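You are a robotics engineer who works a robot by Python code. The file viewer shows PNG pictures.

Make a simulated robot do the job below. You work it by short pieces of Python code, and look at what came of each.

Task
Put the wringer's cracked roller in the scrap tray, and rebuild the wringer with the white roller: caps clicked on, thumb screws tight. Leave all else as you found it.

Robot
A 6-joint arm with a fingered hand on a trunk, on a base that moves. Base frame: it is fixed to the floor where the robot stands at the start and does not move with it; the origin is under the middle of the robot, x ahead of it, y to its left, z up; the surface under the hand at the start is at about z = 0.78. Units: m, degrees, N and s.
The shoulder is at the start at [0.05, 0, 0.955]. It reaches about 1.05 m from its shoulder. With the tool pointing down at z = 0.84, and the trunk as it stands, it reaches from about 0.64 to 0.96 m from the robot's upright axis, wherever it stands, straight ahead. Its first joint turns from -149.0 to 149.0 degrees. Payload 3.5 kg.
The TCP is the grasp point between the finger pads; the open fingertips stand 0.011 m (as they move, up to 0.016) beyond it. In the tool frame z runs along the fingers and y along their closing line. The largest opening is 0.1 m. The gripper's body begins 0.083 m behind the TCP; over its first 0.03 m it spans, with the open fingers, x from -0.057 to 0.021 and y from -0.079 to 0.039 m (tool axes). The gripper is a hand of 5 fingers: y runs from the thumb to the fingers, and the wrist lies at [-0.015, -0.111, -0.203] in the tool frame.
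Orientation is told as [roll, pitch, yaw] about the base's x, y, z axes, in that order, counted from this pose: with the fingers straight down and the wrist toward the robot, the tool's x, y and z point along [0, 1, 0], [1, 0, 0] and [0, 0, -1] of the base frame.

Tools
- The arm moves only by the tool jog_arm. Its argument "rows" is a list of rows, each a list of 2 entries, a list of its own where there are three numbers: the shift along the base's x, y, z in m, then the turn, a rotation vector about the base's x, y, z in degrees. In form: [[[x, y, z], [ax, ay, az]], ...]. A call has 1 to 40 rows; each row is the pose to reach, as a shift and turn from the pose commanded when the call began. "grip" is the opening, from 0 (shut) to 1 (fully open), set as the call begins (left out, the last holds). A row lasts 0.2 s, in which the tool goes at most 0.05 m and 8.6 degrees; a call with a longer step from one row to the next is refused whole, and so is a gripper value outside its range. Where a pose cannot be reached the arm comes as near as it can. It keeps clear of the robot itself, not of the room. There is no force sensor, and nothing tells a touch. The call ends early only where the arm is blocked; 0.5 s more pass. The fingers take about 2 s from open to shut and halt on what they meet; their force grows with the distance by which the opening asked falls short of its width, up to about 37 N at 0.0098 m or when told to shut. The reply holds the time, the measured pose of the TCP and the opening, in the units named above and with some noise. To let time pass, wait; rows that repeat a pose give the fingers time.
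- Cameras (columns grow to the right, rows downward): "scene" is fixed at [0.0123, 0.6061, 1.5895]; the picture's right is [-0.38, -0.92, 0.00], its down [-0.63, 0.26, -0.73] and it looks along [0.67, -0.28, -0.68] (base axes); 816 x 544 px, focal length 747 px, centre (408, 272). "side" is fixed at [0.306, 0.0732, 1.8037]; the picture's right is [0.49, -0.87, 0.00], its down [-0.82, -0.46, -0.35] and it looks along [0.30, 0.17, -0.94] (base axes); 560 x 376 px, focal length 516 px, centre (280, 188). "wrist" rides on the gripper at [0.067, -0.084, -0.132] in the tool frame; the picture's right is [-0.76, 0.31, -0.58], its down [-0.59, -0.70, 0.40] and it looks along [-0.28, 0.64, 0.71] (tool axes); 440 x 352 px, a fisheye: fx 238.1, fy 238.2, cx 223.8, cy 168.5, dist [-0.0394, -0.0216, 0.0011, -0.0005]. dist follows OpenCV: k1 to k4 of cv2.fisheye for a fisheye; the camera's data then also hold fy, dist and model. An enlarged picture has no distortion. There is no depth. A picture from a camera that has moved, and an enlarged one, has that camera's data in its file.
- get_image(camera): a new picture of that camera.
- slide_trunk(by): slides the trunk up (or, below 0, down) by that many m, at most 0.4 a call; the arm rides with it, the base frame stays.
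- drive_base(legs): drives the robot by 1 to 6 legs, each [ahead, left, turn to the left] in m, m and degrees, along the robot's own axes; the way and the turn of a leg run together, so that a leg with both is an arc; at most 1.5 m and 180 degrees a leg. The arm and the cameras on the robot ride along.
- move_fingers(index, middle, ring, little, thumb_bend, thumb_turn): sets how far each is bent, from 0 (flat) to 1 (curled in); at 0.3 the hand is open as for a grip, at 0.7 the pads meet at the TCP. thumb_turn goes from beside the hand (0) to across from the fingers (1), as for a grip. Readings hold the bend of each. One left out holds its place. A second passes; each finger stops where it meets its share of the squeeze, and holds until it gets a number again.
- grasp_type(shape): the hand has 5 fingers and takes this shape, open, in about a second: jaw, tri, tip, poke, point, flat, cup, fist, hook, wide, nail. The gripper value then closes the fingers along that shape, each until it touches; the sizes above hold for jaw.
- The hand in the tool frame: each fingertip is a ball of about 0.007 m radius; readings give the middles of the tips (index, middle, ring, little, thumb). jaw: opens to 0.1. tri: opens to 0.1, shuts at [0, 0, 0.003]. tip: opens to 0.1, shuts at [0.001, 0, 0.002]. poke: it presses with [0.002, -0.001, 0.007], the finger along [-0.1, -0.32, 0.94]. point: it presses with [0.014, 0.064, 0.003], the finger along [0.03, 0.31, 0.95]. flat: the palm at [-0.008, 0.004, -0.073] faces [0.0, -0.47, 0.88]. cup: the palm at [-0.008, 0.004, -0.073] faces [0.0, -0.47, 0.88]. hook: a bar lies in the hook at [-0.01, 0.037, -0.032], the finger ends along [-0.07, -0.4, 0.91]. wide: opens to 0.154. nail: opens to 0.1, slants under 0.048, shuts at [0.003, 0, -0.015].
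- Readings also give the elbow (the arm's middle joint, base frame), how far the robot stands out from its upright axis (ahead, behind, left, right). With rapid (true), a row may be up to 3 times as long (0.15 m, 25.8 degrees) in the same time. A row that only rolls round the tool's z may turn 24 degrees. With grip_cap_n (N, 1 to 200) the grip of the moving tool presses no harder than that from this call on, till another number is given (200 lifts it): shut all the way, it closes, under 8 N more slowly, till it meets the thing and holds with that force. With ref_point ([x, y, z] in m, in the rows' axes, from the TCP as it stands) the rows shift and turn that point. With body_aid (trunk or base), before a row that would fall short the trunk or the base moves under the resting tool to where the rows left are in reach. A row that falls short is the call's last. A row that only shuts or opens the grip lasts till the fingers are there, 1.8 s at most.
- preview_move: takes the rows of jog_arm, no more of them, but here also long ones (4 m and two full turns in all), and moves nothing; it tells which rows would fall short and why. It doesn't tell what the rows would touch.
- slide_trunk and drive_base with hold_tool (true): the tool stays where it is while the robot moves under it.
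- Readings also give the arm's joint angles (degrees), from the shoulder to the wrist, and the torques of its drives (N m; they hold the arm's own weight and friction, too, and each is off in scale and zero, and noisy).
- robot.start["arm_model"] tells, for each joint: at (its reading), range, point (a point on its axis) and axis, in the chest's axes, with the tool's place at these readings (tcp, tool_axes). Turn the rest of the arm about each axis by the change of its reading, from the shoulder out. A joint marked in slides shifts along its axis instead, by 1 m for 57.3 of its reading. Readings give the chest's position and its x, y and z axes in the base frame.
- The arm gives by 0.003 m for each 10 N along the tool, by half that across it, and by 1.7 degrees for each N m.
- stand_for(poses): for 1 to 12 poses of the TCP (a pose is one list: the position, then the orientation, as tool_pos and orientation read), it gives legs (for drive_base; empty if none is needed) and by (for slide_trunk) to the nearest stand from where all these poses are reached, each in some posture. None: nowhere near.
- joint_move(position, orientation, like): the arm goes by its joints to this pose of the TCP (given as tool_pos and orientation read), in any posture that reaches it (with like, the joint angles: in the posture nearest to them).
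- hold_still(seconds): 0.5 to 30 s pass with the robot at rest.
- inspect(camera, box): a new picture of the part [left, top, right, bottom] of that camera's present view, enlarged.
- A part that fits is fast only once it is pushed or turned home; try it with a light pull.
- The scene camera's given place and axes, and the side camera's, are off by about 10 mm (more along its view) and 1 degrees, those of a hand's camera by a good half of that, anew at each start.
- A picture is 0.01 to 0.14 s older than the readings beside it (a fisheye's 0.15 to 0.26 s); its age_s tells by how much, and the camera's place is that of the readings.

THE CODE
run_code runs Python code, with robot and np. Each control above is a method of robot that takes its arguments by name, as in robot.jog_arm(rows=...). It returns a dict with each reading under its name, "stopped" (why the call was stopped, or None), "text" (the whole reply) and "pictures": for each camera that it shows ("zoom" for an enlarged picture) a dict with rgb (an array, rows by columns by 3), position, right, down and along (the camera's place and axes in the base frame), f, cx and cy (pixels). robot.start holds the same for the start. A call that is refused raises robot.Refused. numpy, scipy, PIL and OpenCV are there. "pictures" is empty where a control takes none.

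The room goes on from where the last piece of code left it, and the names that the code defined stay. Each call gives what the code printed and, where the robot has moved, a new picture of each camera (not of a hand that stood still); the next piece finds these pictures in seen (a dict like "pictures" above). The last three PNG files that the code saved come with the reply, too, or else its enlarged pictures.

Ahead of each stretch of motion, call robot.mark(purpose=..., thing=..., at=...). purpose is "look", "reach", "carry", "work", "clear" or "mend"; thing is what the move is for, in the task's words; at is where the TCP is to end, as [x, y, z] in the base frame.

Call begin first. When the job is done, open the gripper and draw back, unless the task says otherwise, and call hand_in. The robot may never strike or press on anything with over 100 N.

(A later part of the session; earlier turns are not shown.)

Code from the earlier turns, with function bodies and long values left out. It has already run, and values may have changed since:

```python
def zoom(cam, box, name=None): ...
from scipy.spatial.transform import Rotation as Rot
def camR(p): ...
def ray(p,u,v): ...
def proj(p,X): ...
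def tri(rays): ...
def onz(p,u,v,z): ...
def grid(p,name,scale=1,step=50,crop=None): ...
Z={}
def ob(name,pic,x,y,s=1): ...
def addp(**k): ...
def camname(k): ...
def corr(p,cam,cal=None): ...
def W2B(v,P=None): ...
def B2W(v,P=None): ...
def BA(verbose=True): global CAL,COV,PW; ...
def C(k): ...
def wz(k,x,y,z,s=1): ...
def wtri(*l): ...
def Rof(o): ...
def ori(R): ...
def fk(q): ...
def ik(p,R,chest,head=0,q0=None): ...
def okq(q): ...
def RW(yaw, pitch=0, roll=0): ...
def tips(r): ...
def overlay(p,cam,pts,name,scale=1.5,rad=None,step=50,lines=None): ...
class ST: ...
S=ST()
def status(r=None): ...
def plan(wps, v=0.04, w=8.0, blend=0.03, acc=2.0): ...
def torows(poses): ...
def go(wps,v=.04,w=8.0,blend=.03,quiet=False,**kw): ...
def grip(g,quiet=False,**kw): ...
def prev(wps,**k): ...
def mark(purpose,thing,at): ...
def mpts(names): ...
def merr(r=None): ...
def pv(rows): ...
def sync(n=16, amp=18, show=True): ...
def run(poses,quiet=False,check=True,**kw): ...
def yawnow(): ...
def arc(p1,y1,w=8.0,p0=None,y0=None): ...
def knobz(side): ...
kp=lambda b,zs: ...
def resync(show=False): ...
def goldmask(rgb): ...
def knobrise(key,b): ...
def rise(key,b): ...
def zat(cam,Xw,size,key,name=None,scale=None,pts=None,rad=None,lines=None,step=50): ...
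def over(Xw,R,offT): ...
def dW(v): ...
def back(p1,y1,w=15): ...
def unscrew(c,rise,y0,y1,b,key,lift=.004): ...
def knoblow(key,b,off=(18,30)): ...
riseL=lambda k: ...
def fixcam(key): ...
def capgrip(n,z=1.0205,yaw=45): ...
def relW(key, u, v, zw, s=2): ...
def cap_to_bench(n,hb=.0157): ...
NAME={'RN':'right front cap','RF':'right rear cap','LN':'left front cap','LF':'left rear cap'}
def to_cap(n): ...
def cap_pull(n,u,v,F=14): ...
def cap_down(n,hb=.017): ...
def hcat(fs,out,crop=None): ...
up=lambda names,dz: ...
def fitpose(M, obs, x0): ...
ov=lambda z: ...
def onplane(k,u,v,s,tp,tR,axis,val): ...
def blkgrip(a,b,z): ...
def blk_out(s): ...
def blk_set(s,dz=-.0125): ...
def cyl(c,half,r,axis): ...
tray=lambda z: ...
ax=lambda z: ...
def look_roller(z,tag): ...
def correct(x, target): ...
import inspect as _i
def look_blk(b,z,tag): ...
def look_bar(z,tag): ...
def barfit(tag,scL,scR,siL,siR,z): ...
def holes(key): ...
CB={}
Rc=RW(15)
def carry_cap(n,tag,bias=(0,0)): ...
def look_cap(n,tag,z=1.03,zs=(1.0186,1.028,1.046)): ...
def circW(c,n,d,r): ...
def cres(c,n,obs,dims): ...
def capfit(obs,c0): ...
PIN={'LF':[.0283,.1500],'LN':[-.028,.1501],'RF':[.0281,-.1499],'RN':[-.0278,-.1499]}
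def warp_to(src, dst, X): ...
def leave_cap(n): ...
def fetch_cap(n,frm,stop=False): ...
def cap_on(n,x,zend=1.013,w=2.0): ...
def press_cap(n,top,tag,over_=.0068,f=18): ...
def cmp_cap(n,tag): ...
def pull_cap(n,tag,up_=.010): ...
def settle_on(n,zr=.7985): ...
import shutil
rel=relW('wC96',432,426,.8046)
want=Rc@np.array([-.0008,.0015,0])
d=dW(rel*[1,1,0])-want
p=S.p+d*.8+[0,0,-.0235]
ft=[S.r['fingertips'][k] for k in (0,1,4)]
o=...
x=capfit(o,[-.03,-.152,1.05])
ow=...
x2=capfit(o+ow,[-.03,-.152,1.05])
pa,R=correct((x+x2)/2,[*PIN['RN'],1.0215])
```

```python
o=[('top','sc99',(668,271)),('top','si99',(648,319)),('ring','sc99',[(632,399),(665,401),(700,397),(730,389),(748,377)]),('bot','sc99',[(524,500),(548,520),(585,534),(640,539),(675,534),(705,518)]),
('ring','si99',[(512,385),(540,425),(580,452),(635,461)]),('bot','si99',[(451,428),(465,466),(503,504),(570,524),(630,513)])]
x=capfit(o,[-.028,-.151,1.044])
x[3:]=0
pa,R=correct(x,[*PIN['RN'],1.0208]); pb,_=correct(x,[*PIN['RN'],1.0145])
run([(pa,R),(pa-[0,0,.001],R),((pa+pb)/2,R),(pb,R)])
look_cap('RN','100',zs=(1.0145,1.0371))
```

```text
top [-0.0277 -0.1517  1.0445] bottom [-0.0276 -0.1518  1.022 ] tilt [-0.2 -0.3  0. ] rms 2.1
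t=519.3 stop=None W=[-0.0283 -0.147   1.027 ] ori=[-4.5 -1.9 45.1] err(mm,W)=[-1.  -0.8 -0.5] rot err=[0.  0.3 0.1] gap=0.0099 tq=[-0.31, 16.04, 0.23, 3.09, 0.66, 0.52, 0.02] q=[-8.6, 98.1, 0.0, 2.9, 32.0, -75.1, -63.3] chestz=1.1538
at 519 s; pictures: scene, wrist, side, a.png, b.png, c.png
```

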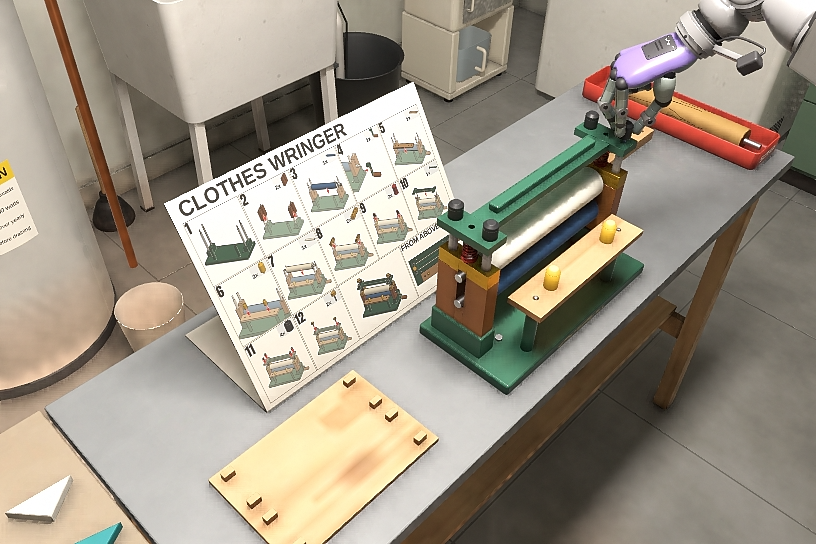

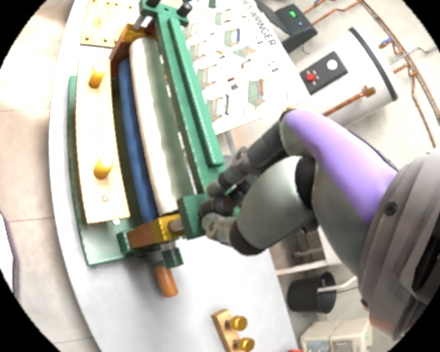

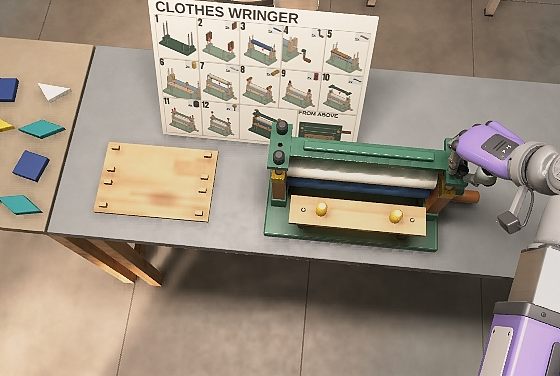

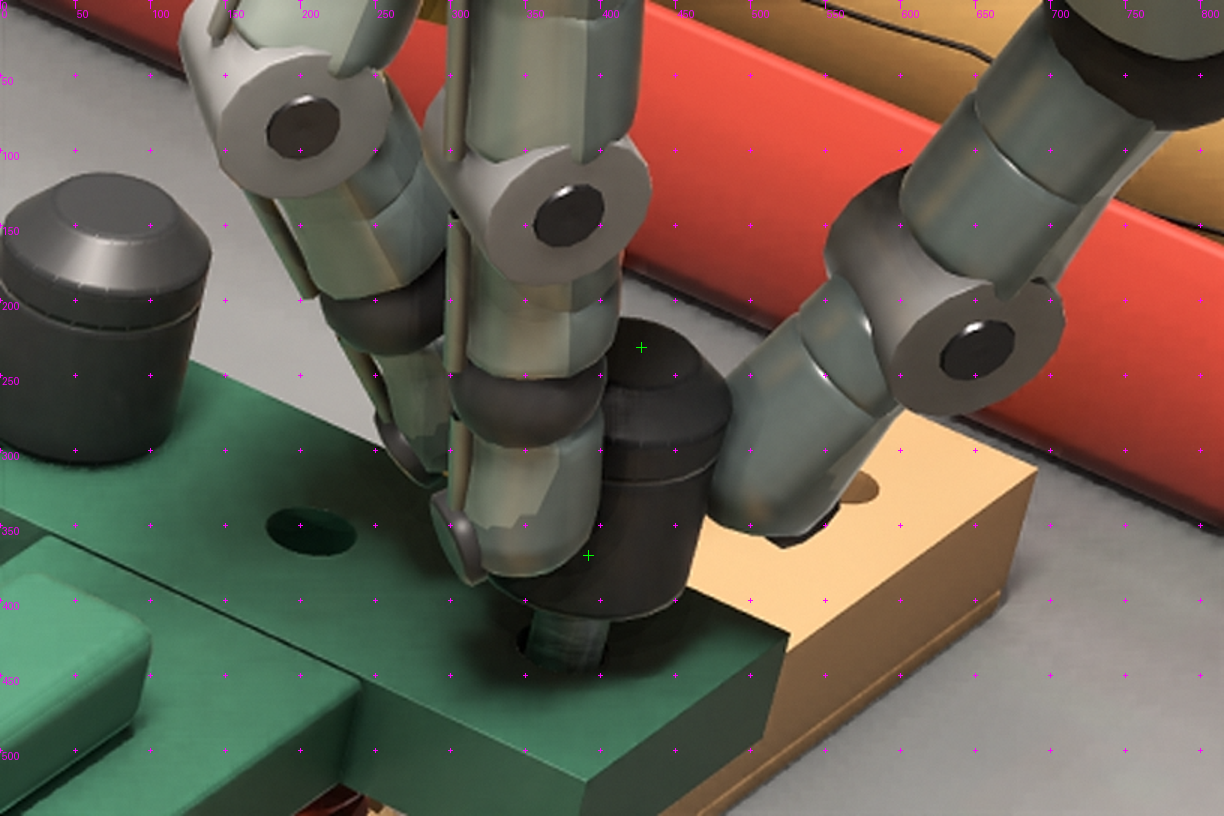

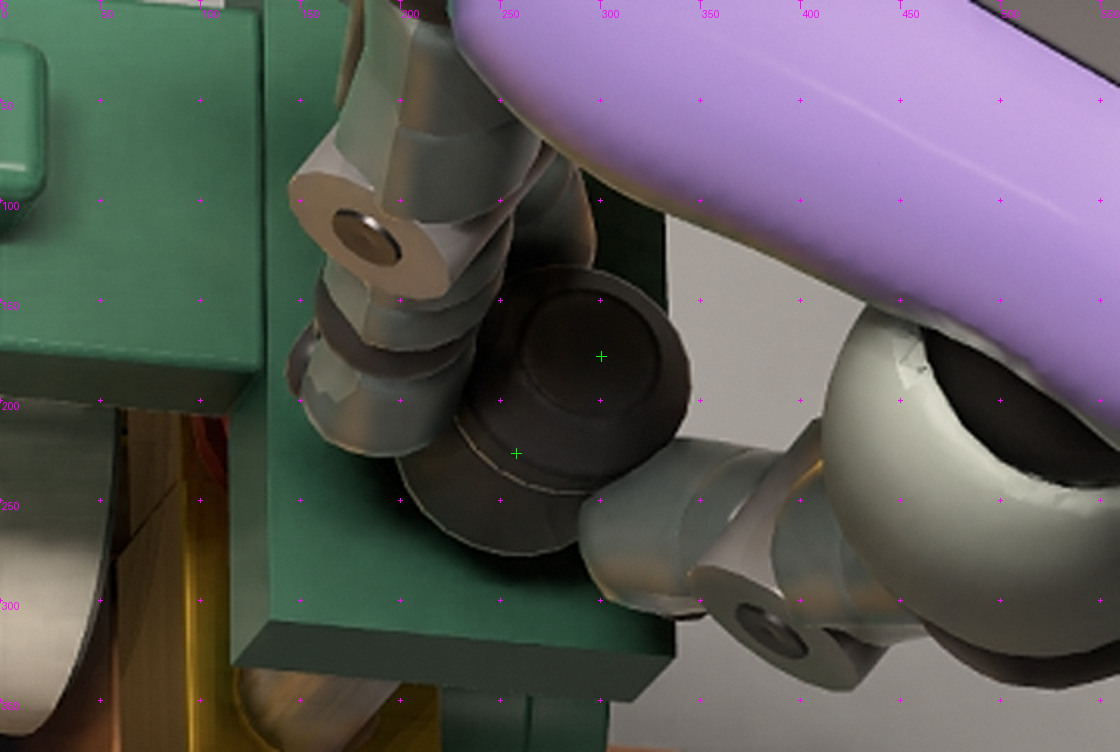

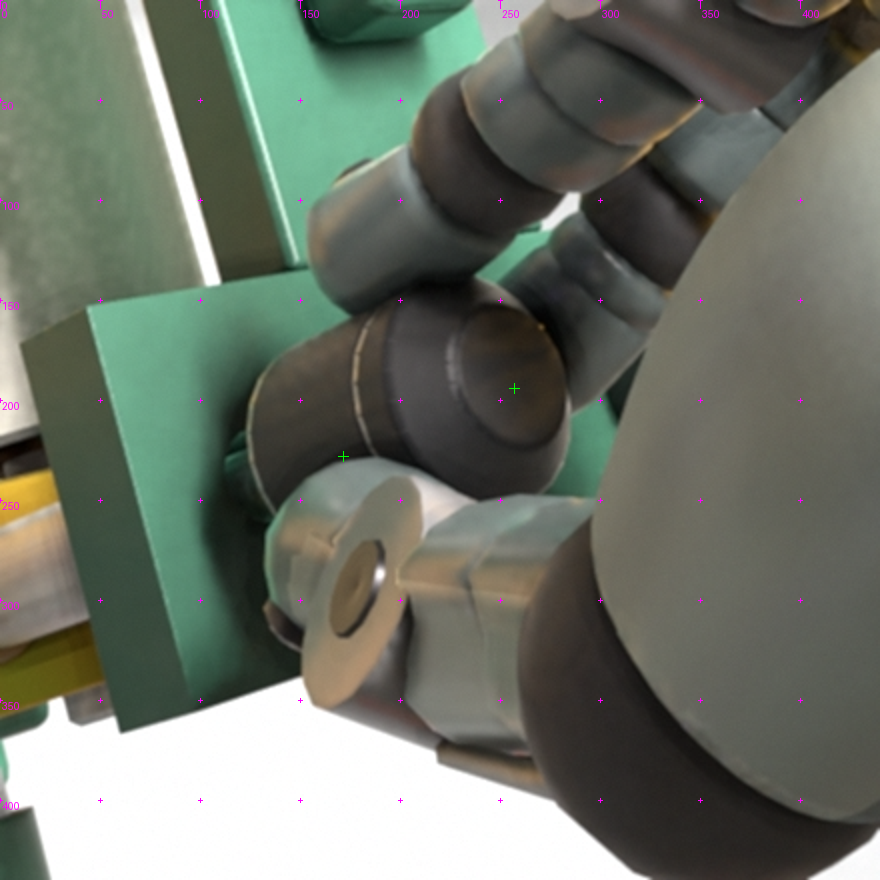

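```python
press_cap('RN',1.0368,'101',over_=.0072)
shutil.copy('a.png','b.png')
if S.r['joint torques'][1]<11: pull_cap('RN','102')
```

```text
t=521.0 stop=None W=[-0.0261 -0.1477  1.0179] ori=[-4.7 -1.9 44.9] err(mm,W)=[ 1.2 -1.5  5.8] rot err=[-0.1  0.1 -0.2] gap=0.0116 tq=[-2.22, 9.0, 0.32, -0.53, -0.02, -0.64, 0.14] q=[-8.7, 96.9, 0.0, 2.8, 32.2, -73.9, -64.0] chestz=1.1535
[[0.008, 0.0069, 0.0018], [-0.0099, 0.0097, 0.0036], [-0.0022, -0.0155, 0.0028]]
t=522.5 stop=None W=[-0.0261 -0.1467  1.021 ] ori=[-4.5 -1.8 45.2] err(mm,W)=[ 1.2 -0.6 -1.1] rot err=[-0.1  0.3  0.2] gap=0.0077 tq=[-1.29, 19.06, 0.12, 2.68, 1.45, 0.43, 0.24] q=[-8.7, 97.4, 0.0, 2.9, 32.1, -74.5, -63.6] chestz=1.154
[[0.0093, 0.0089, 0.0031], [-0.0092, 0.0107, 0.0034], [-0.0019, -0.0197, 0.0042]]
at 522 s; pictures: scene, wrist, side, b.png, a.png
```

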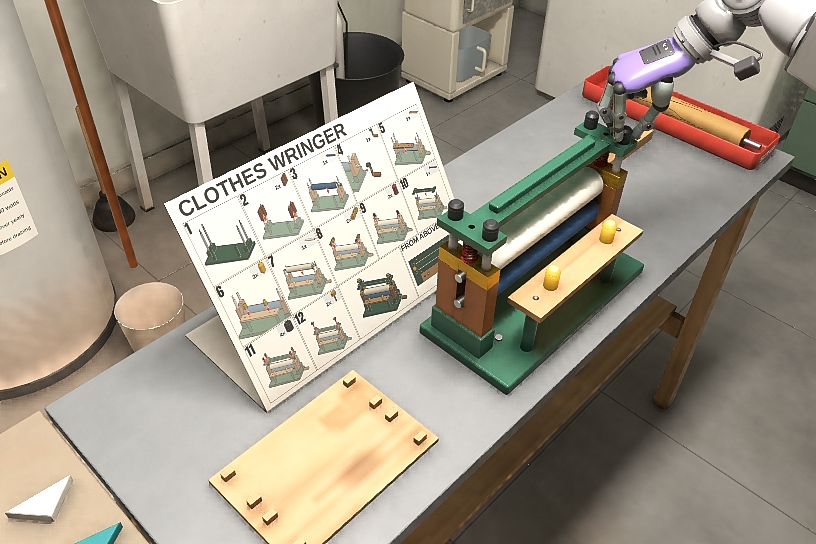

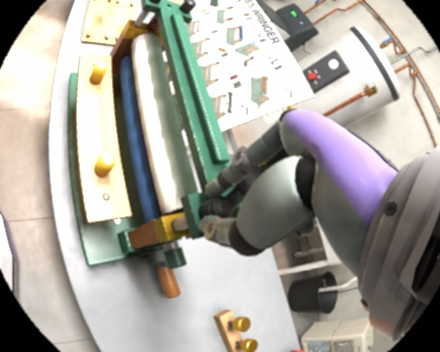

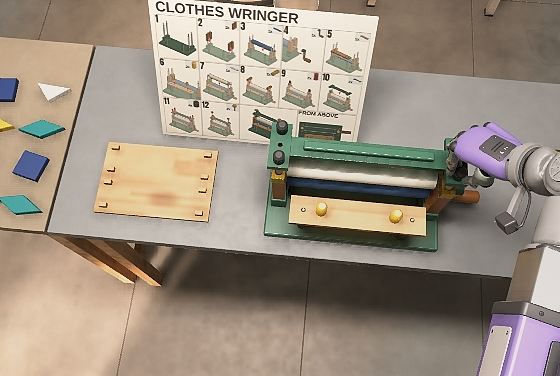

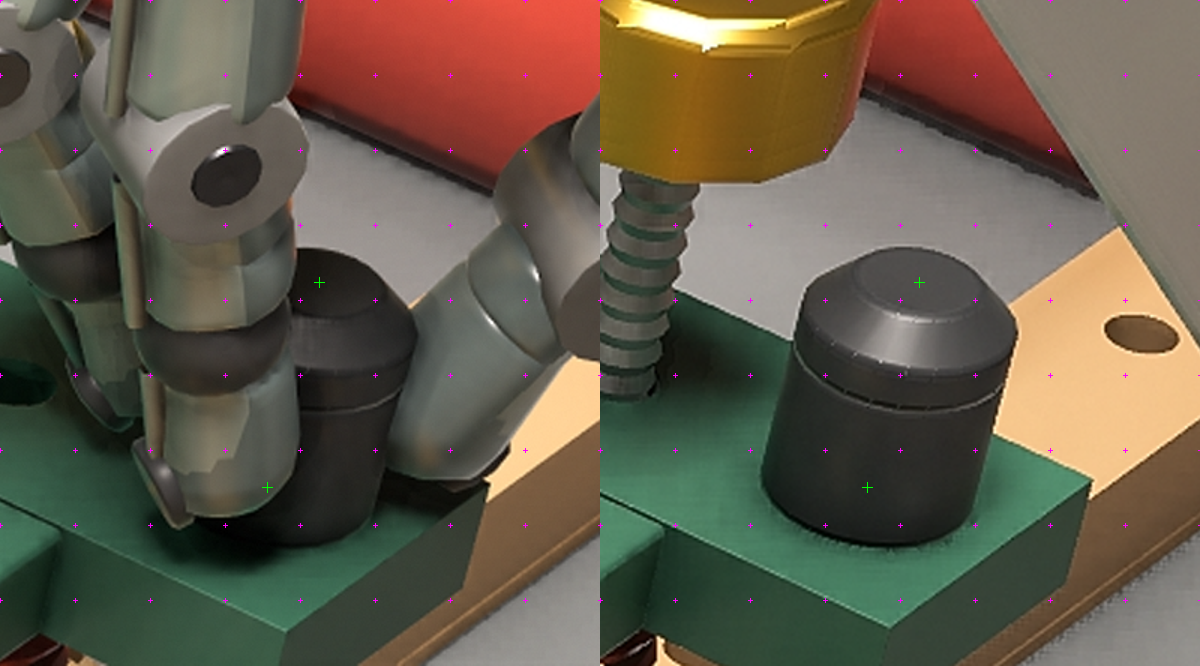

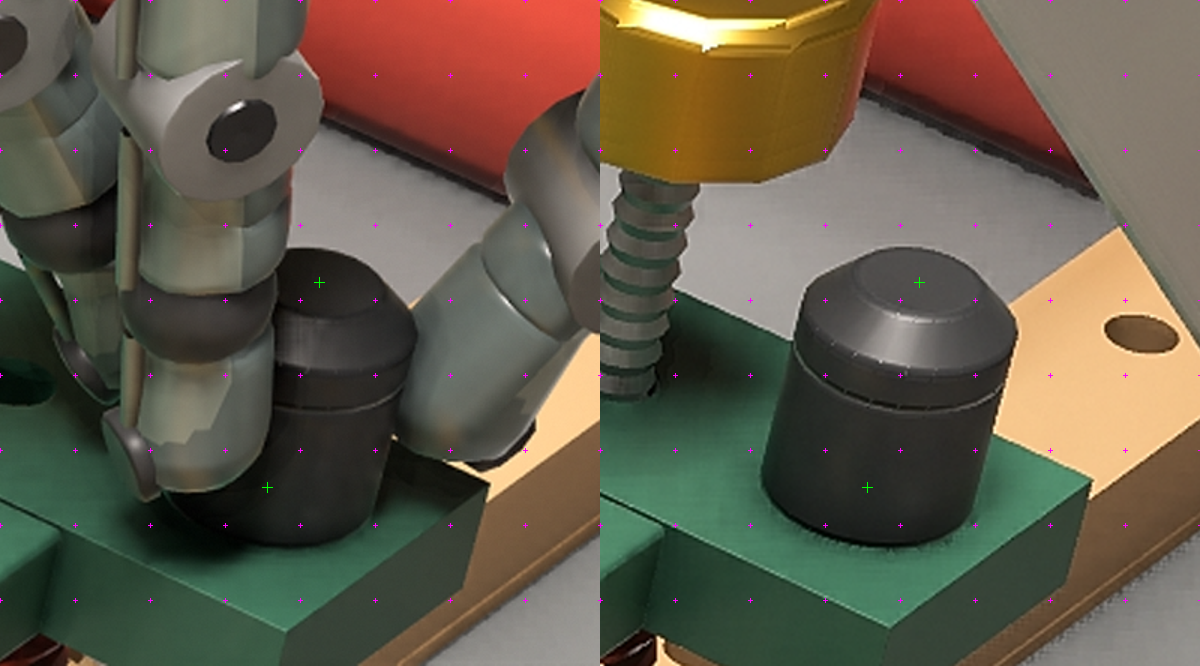

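```python
zat('side',[.1053,-.378,.83],93,'siK103','a.png')
zat('scene',[.1053,-.378,.83],100,'scK103','b.png')
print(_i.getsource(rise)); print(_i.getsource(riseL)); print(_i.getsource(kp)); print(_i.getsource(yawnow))
for i,(p,R,r) in enumerate(S.log):
    if i<=79 and (i<22 or 34<=i<=50 or i>=68):
        print(i,r['clock'],np.round(B2W(p),4),np.round(Rot.from_matrix(R@RW(0).T).as_rotvec(degrees=True),1),'rd',B2W(np.array(r['tool_pos'])),'gap',r['finger_gap'],[r['fingertips'][k] for k in (0,1,4)],'tq',r['joint torques'][1],r['joint torques'][6])
```

```text
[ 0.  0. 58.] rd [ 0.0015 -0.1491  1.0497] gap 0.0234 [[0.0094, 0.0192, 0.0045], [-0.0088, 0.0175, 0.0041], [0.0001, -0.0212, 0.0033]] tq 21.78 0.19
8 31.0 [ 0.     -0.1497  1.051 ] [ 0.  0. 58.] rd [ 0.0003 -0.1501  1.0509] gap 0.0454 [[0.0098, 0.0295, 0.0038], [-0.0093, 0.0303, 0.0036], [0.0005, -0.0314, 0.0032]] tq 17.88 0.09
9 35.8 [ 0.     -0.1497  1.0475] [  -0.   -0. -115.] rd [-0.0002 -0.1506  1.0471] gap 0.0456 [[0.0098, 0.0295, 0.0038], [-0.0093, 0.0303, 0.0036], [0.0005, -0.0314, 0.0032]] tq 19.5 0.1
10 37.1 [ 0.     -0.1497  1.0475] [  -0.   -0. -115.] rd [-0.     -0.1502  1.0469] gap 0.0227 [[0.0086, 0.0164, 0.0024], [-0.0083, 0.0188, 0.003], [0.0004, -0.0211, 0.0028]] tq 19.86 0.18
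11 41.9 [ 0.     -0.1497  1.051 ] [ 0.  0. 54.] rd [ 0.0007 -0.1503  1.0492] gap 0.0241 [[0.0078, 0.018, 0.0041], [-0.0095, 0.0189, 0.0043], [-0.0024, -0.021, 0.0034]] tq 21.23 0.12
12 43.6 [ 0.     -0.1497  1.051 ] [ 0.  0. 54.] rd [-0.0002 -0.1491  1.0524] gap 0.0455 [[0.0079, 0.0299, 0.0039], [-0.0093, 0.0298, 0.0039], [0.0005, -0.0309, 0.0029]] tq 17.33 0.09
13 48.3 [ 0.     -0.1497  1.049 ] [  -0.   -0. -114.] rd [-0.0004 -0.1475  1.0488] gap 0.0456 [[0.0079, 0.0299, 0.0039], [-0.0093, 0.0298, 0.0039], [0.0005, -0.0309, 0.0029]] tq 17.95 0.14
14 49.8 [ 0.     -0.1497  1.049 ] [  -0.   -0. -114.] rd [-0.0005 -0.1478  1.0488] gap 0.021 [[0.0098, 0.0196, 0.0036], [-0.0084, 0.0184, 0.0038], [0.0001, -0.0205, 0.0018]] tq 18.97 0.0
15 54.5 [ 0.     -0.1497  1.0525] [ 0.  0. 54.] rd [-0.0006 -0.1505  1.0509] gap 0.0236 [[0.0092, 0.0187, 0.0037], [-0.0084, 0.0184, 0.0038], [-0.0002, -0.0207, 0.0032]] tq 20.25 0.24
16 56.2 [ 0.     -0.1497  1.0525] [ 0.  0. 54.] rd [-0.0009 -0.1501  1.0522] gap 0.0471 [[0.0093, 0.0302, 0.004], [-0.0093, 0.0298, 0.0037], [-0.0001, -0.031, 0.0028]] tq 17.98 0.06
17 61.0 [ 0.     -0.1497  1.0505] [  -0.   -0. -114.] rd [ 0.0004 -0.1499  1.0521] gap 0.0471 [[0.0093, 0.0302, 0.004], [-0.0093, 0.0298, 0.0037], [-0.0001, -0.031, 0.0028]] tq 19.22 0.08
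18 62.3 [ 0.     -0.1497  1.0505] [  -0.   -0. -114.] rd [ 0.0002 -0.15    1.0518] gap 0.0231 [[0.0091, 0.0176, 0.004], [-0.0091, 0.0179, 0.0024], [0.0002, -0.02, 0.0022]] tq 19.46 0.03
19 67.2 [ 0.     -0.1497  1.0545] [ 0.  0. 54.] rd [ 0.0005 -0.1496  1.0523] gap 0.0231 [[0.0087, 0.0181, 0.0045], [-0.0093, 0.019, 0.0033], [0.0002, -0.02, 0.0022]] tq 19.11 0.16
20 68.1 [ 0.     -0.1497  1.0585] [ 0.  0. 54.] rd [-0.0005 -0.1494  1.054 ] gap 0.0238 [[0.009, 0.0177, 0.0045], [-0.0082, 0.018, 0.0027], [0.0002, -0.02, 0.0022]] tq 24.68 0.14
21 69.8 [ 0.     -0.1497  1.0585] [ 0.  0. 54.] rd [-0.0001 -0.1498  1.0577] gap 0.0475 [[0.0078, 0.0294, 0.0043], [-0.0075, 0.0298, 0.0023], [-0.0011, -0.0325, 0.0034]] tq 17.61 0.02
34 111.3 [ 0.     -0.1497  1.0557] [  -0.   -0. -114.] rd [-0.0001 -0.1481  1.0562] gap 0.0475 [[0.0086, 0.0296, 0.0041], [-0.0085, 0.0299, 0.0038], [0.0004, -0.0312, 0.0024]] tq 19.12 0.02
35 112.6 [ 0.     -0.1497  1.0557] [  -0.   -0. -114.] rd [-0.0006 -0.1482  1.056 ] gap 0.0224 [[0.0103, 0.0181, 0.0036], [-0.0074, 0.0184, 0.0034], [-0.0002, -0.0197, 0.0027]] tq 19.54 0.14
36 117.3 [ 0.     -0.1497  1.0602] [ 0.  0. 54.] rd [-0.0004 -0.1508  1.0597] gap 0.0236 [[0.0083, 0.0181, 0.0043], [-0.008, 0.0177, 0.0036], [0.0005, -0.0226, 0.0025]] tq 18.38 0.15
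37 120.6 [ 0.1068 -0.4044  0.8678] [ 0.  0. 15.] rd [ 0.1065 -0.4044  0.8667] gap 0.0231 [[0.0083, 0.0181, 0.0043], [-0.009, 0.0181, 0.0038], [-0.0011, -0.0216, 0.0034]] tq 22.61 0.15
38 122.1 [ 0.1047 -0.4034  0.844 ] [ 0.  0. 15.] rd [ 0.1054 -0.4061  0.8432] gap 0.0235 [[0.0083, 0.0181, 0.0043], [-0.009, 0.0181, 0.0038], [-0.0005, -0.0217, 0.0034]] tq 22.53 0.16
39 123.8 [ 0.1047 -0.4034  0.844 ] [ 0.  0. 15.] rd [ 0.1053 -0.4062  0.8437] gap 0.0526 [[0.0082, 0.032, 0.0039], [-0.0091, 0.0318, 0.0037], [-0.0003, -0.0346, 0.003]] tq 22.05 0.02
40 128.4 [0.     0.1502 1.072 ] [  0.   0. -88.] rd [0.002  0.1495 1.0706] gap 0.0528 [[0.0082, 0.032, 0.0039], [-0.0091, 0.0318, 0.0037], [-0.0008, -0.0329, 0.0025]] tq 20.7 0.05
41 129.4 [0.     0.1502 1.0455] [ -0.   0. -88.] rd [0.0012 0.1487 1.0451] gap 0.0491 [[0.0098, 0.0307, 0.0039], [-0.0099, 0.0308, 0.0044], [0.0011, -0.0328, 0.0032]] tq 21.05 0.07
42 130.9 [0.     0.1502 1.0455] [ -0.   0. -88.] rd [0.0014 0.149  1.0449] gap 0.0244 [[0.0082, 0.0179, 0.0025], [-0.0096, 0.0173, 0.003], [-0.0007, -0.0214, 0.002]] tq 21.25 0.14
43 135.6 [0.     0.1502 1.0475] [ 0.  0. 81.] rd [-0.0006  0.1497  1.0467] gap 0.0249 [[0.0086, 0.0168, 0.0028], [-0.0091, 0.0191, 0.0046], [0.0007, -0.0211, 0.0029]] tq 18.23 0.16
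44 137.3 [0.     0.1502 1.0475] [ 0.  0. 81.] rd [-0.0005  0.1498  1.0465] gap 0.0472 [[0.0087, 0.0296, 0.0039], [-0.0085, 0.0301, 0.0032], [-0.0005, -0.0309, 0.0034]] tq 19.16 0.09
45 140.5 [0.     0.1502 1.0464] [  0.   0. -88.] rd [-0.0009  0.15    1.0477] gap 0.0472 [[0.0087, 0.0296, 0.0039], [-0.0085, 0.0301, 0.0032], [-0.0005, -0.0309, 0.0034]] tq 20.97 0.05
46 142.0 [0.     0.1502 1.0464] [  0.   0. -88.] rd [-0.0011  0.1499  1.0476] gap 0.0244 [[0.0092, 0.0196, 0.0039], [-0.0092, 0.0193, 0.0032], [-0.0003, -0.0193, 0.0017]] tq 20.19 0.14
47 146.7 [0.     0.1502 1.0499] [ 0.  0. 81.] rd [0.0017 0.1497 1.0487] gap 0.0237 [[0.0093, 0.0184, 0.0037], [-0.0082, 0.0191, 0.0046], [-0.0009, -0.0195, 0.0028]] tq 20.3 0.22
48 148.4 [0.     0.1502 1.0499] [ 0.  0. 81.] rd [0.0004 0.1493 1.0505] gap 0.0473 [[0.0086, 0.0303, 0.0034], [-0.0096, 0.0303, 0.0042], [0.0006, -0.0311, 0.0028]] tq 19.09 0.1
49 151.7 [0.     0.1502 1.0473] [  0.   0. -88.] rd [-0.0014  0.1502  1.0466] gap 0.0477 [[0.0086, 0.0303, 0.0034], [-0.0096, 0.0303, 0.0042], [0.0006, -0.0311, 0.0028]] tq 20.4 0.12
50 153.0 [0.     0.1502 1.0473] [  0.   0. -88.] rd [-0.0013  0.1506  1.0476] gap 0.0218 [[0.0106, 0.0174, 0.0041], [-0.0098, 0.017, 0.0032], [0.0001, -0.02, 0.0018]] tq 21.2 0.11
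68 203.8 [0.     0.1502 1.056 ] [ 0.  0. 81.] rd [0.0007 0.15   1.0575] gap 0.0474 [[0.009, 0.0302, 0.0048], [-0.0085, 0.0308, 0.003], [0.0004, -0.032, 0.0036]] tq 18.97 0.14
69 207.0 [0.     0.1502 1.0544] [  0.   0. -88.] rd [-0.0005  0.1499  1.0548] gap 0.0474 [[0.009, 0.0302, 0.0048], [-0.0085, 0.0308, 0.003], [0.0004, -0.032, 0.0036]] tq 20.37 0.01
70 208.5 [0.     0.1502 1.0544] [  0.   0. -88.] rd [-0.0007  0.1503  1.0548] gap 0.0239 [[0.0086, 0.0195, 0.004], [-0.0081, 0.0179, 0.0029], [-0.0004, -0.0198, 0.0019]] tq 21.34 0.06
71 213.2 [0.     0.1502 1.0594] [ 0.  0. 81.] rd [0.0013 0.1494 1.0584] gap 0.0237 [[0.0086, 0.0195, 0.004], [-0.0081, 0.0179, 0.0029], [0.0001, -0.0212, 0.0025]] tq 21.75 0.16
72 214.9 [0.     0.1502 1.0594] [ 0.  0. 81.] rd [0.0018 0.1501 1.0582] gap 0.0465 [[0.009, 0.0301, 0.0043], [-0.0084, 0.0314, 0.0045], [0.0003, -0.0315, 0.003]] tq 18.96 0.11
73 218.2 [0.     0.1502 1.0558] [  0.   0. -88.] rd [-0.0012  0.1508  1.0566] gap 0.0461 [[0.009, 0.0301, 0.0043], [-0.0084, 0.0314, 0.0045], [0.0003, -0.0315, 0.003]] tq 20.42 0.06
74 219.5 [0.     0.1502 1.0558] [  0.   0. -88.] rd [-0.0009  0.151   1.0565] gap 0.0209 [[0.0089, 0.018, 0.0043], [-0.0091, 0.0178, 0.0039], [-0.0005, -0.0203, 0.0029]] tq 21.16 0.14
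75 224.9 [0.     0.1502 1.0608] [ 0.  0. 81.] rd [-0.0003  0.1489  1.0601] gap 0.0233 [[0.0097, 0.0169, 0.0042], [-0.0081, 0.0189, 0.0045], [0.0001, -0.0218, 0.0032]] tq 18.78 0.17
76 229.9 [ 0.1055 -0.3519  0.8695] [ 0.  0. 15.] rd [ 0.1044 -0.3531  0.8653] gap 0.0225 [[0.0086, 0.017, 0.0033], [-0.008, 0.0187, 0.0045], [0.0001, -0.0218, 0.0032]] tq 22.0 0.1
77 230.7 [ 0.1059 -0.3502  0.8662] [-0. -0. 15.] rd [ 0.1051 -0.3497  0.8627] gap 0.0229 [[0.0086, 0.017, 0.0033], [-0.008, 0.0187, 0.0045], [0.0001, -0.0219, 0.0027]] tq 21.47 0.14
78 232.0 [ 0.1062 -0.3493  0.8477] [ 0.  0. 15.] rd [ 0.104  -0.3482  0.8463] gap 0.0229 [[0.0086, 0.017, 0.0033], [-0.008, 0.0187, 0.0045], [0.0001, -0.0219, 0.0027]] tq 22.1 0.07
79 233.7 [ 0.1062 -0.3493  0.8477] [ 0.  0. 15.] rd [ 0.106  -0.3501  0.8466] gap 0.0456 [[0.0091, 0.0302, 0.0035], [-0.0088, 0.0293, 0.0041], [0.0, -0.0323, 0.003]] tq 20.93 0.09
at 522 s; pictures: a.png, b.png
```

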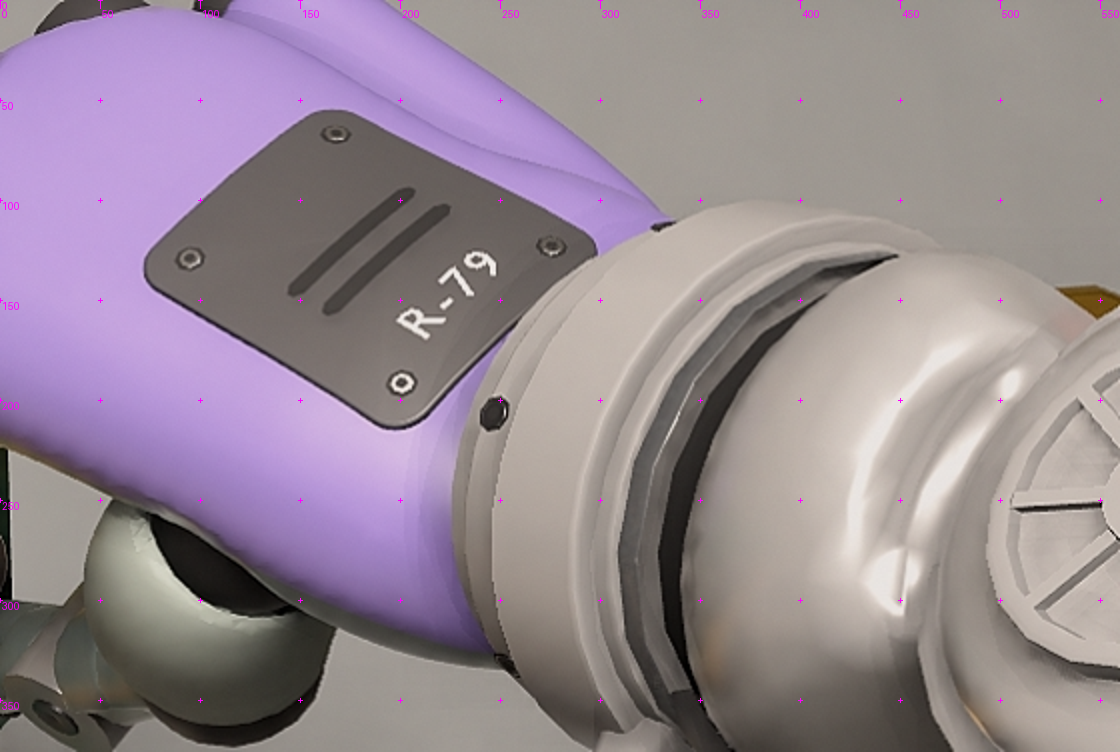

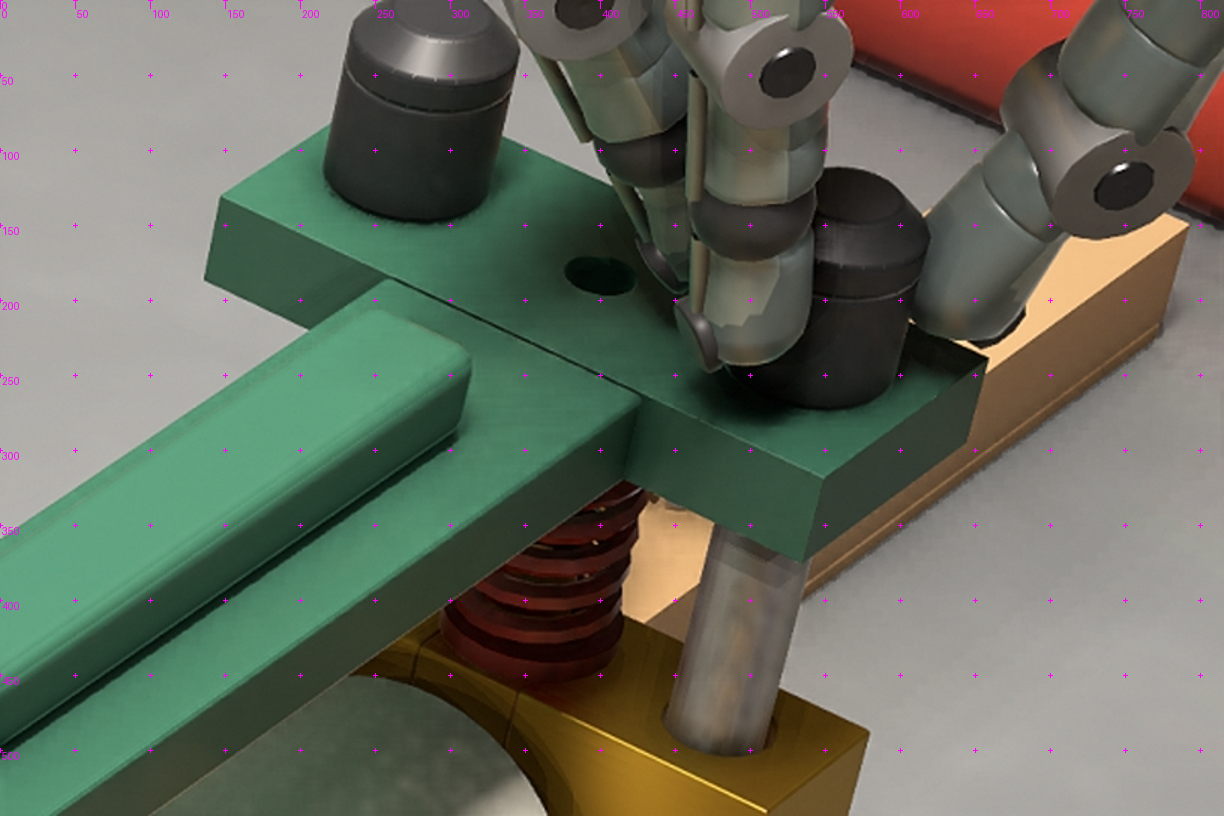

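```python
hL=wz('sc58',553,527,.853,1.5); print('head1',hL,wz('sc57',521,680,.853,1.5),'foot',wz('sc58',519,701,.8045,1.5),'head2',wz('scR60',762,165,.853,1.5))
mark('clear',NAME['RN'],S.p+[0,0,.045])
run([(S.p-[0,0,.002],S.R)],quiet=True,grip=.40,grip_cap_n=12); resync()
p0=S.p.copy(); tg=W2B([.1053,-.352,.8465])
mark('reach','left thumb screw',tg)
go([(p0+[0,0,.05],S.R,.035),(W2B([.01,-.24,1.065]),RW(28)),(W2B([.095,-.34,1.0]),Rc),(tg+[0,0,.09],Rc),(tg+[0,0,.022],Rc,.022)],v=.045,blend=.04,grip=.52)
zat('side',[.1053,-.352,.85],93,'siK104','a.png',pts=list(tips(S.r)))
zat('wrist',[.1053,-.352,.84],130,'wK104','b.png',pts=list(tips(S.r)))
cmp_cap('RN','104'); shutil.move('a.png','c.png'); overlay(Z['siK104'],'side',list(tips(S.r)),'a.png',2,None,50,None)
```

```text
head1 [ 0.101  -0.3409  0.853 ] [ 0.1003 -0.3413  0.853 ] foot [ 0.1047 -0.3507  0.8045] head2 [ 0.101  -0.3944  0.853 ]
t=527.0 stop=None W=[ 0.1072 -0.3541  0.8656] ori=[-0.1  0.  15.6] err(mm,W)=[ 1.9 -2.1 -2.9] rot err=[-0.1 -0.1  0.6] gap=0.0517 tq=[-0.62, 21.62, -0.21, -3.33, 0.46, 0.53, 0.08] q=[2.5, 83.1, 0.0, 12.5, 28.3, -56.9, -51.6] chestz=1.154
at 527 s; pictures: scene, wrist, side, b.png, c.png, a.png
```

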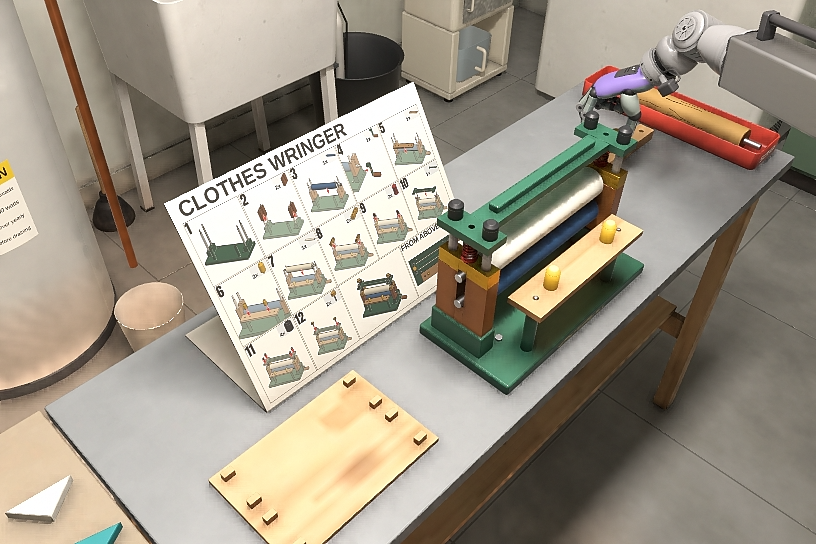

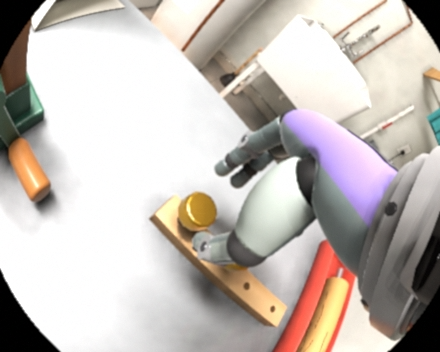

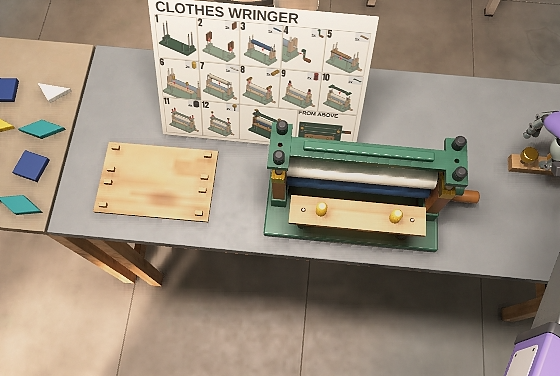

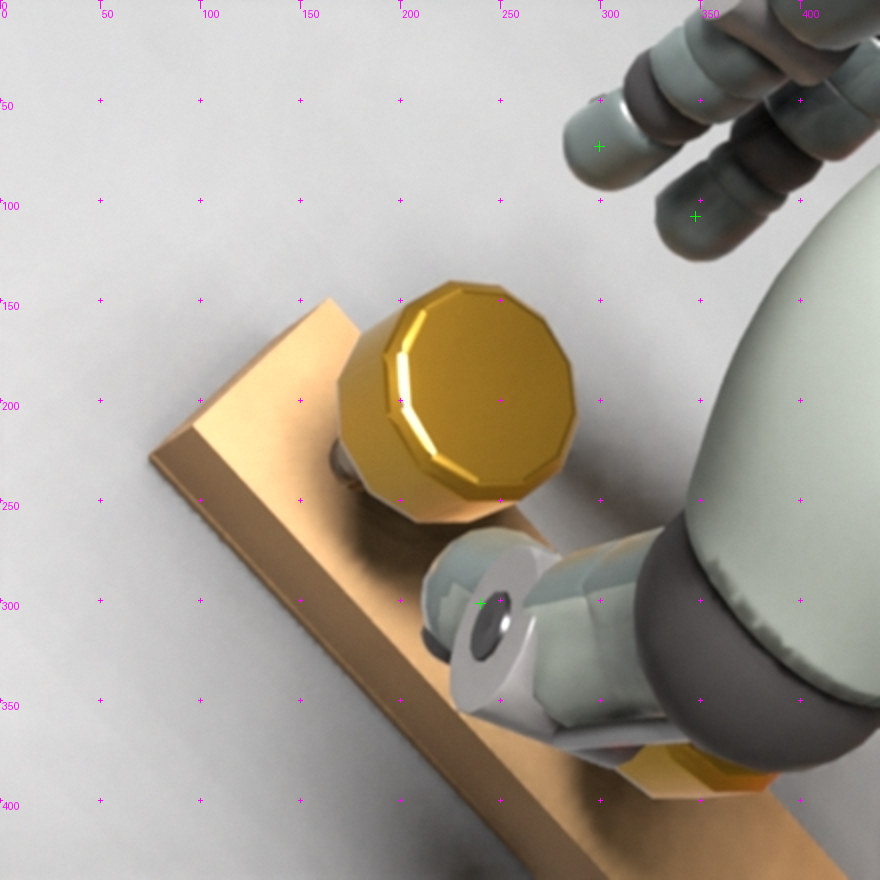

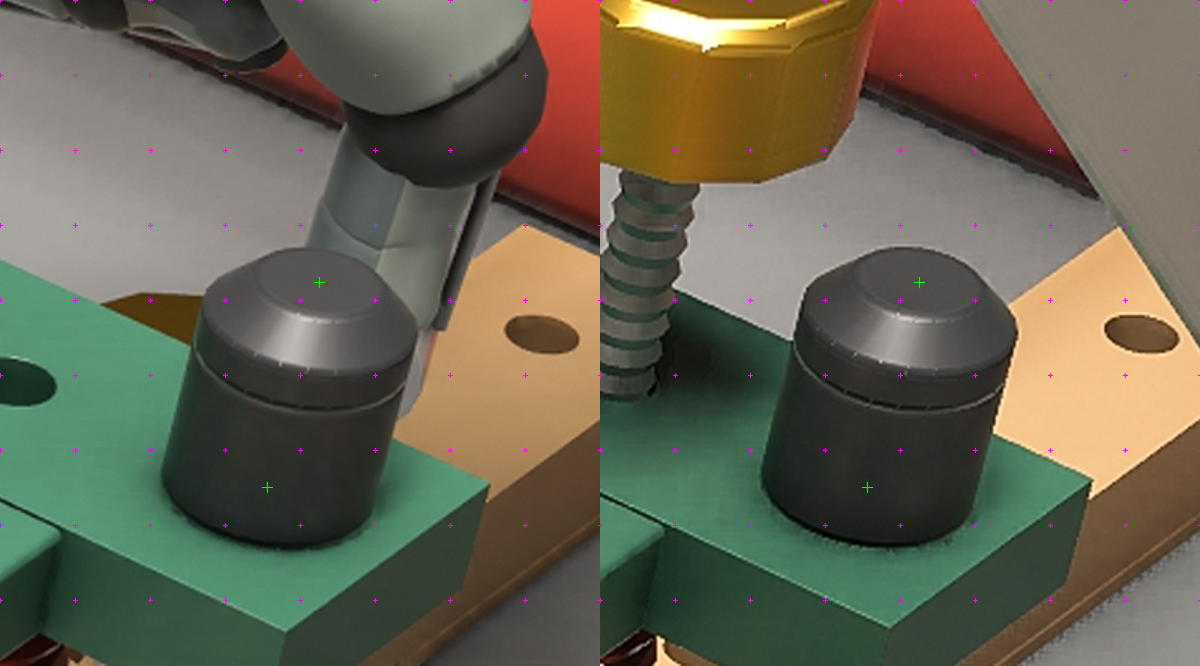

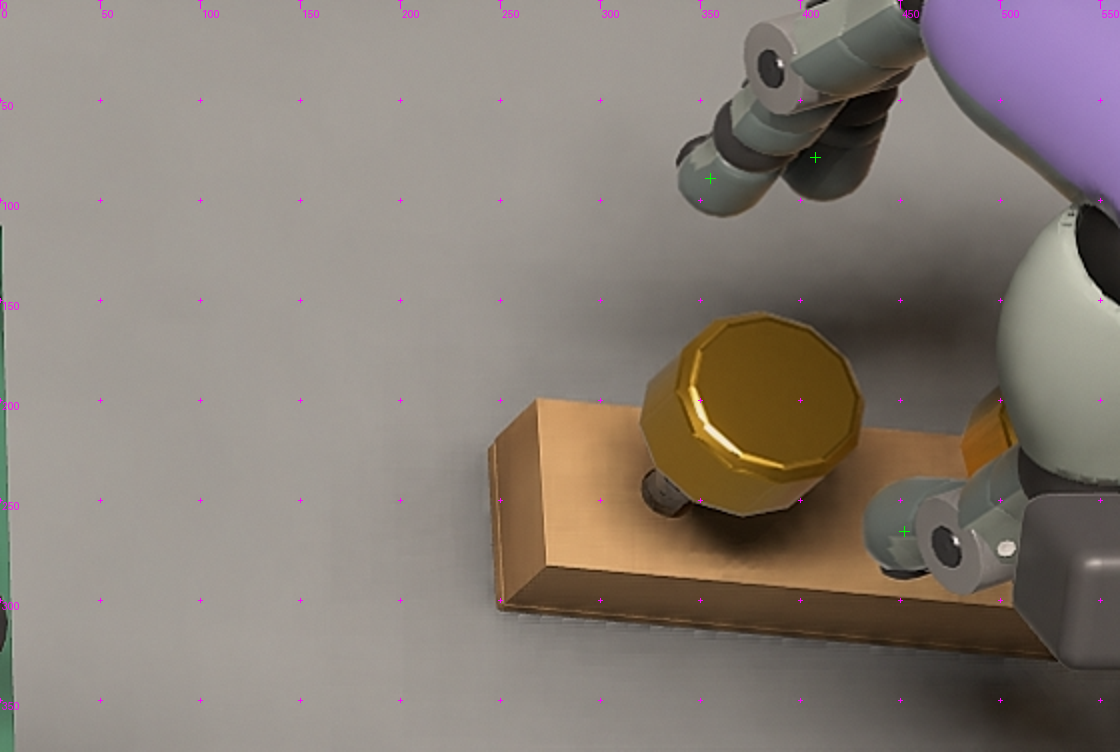

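```python
h=wtri(('sc58',553,527,1.5),('siK104',776,391,2)); print(h, wtri(('sc57',521,680,1.5),('siK104',776,391,2)))
print(wtri(('wK104',490,388,2),('siK104',776,391,2)), wtri(('wK104',490,388,2),('sc58',553,527,1.5)))
print('hole',wtri(('sc58',519,701,1.5),('siK104',667,492,2)))
print(np.round([B2W(t) for t in tips(S.r)],4))
print('idx',wtri(('wK104',607,144,2),('siK104',719,176,2)))
```

```text
(array([ 0.1063, -0.3521,  0.8452]), array([0.3, 0.3])) (array([ 0.1057, -0.3519,  0.8457]), array([0., 0.]))
(array([ 0.1041, -0.3504,  0.8483]), array([0.3, 0.3])) (array([ 0.1056, -0.3507,  0.846 ]), array([0.3, 0.3]))
hole (array([ 0.1052, -0.3518,  0.8037]), array([0., 0.]))
[[ 0.1362 -0.336   0.8614]
 [ 0.1418 -0.3537  0.8616]
 [ 0.0979 -0.3812  0.9064]
 [ 0.101  -0.3897  0.9153]
 [ 0.0739 -0.363   0.8626]]
idx (array([ 0.1356, -0.3362,  0.8638]), array([0.1, 0.1]))
at 527 s; pictures: none, as the robot has not moved
```

```python
p=S.p+dW([-.0014,.002,-.028])
go([(p,Rc,.012)])
run([(p,Rc)]*3,grip=.15,grip_cap_n=18)
print([S.r['fingertips'][k] for k in (0,1,4)])
zat('side',[.1053,-.352,.84],93,'siK105','a.png',pts=list(tips(S.r)))
zat('wrist',[.1053,-.352,.83],130,'wK105','b.png',pts=list(tips(S.r)))
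```

```text
t=527.9 stop=None W=[ 0.1049 -0.3523  0.8369] ori=[-0.1  0.  15.6] err(mm,W)=[ 1.  -2.3 -3.6] rot err=[-0.1 -0.1  0.6] gap=0.0517 tq=[0.29, 20.65, 0.17, -4.9, 0.54, 0.54, -0.02] q=[2.4, 80.8, 0.0, 12.5, 29.0, -54.9, -52.8] chestz=1.154
t=529.8 stop=None W=[ 0.1049 -0.3523  0.8368] ori=[-0.1  0.  15.6] err(mm,W)=[ 1.  -2.3 -3.7] rot err=[-0.1 -0.1  0.6] gap=0.0215 tq=[0.12, 21.42, 0.11, -5.3, 0.47, 0.47, 0.13] q=[2.4, 80.8, 0.0, 12.5, 29.0, -54.9, -52.8] chestz=1.154
[[0.0089, 0.0183, 0.0049], [-0.0099, 0.0169, 0.0042], [-0.0001, -0.0213, 0.0027]]
at 530 s; pictures: scene, wrist, side, a.png, b.png
```

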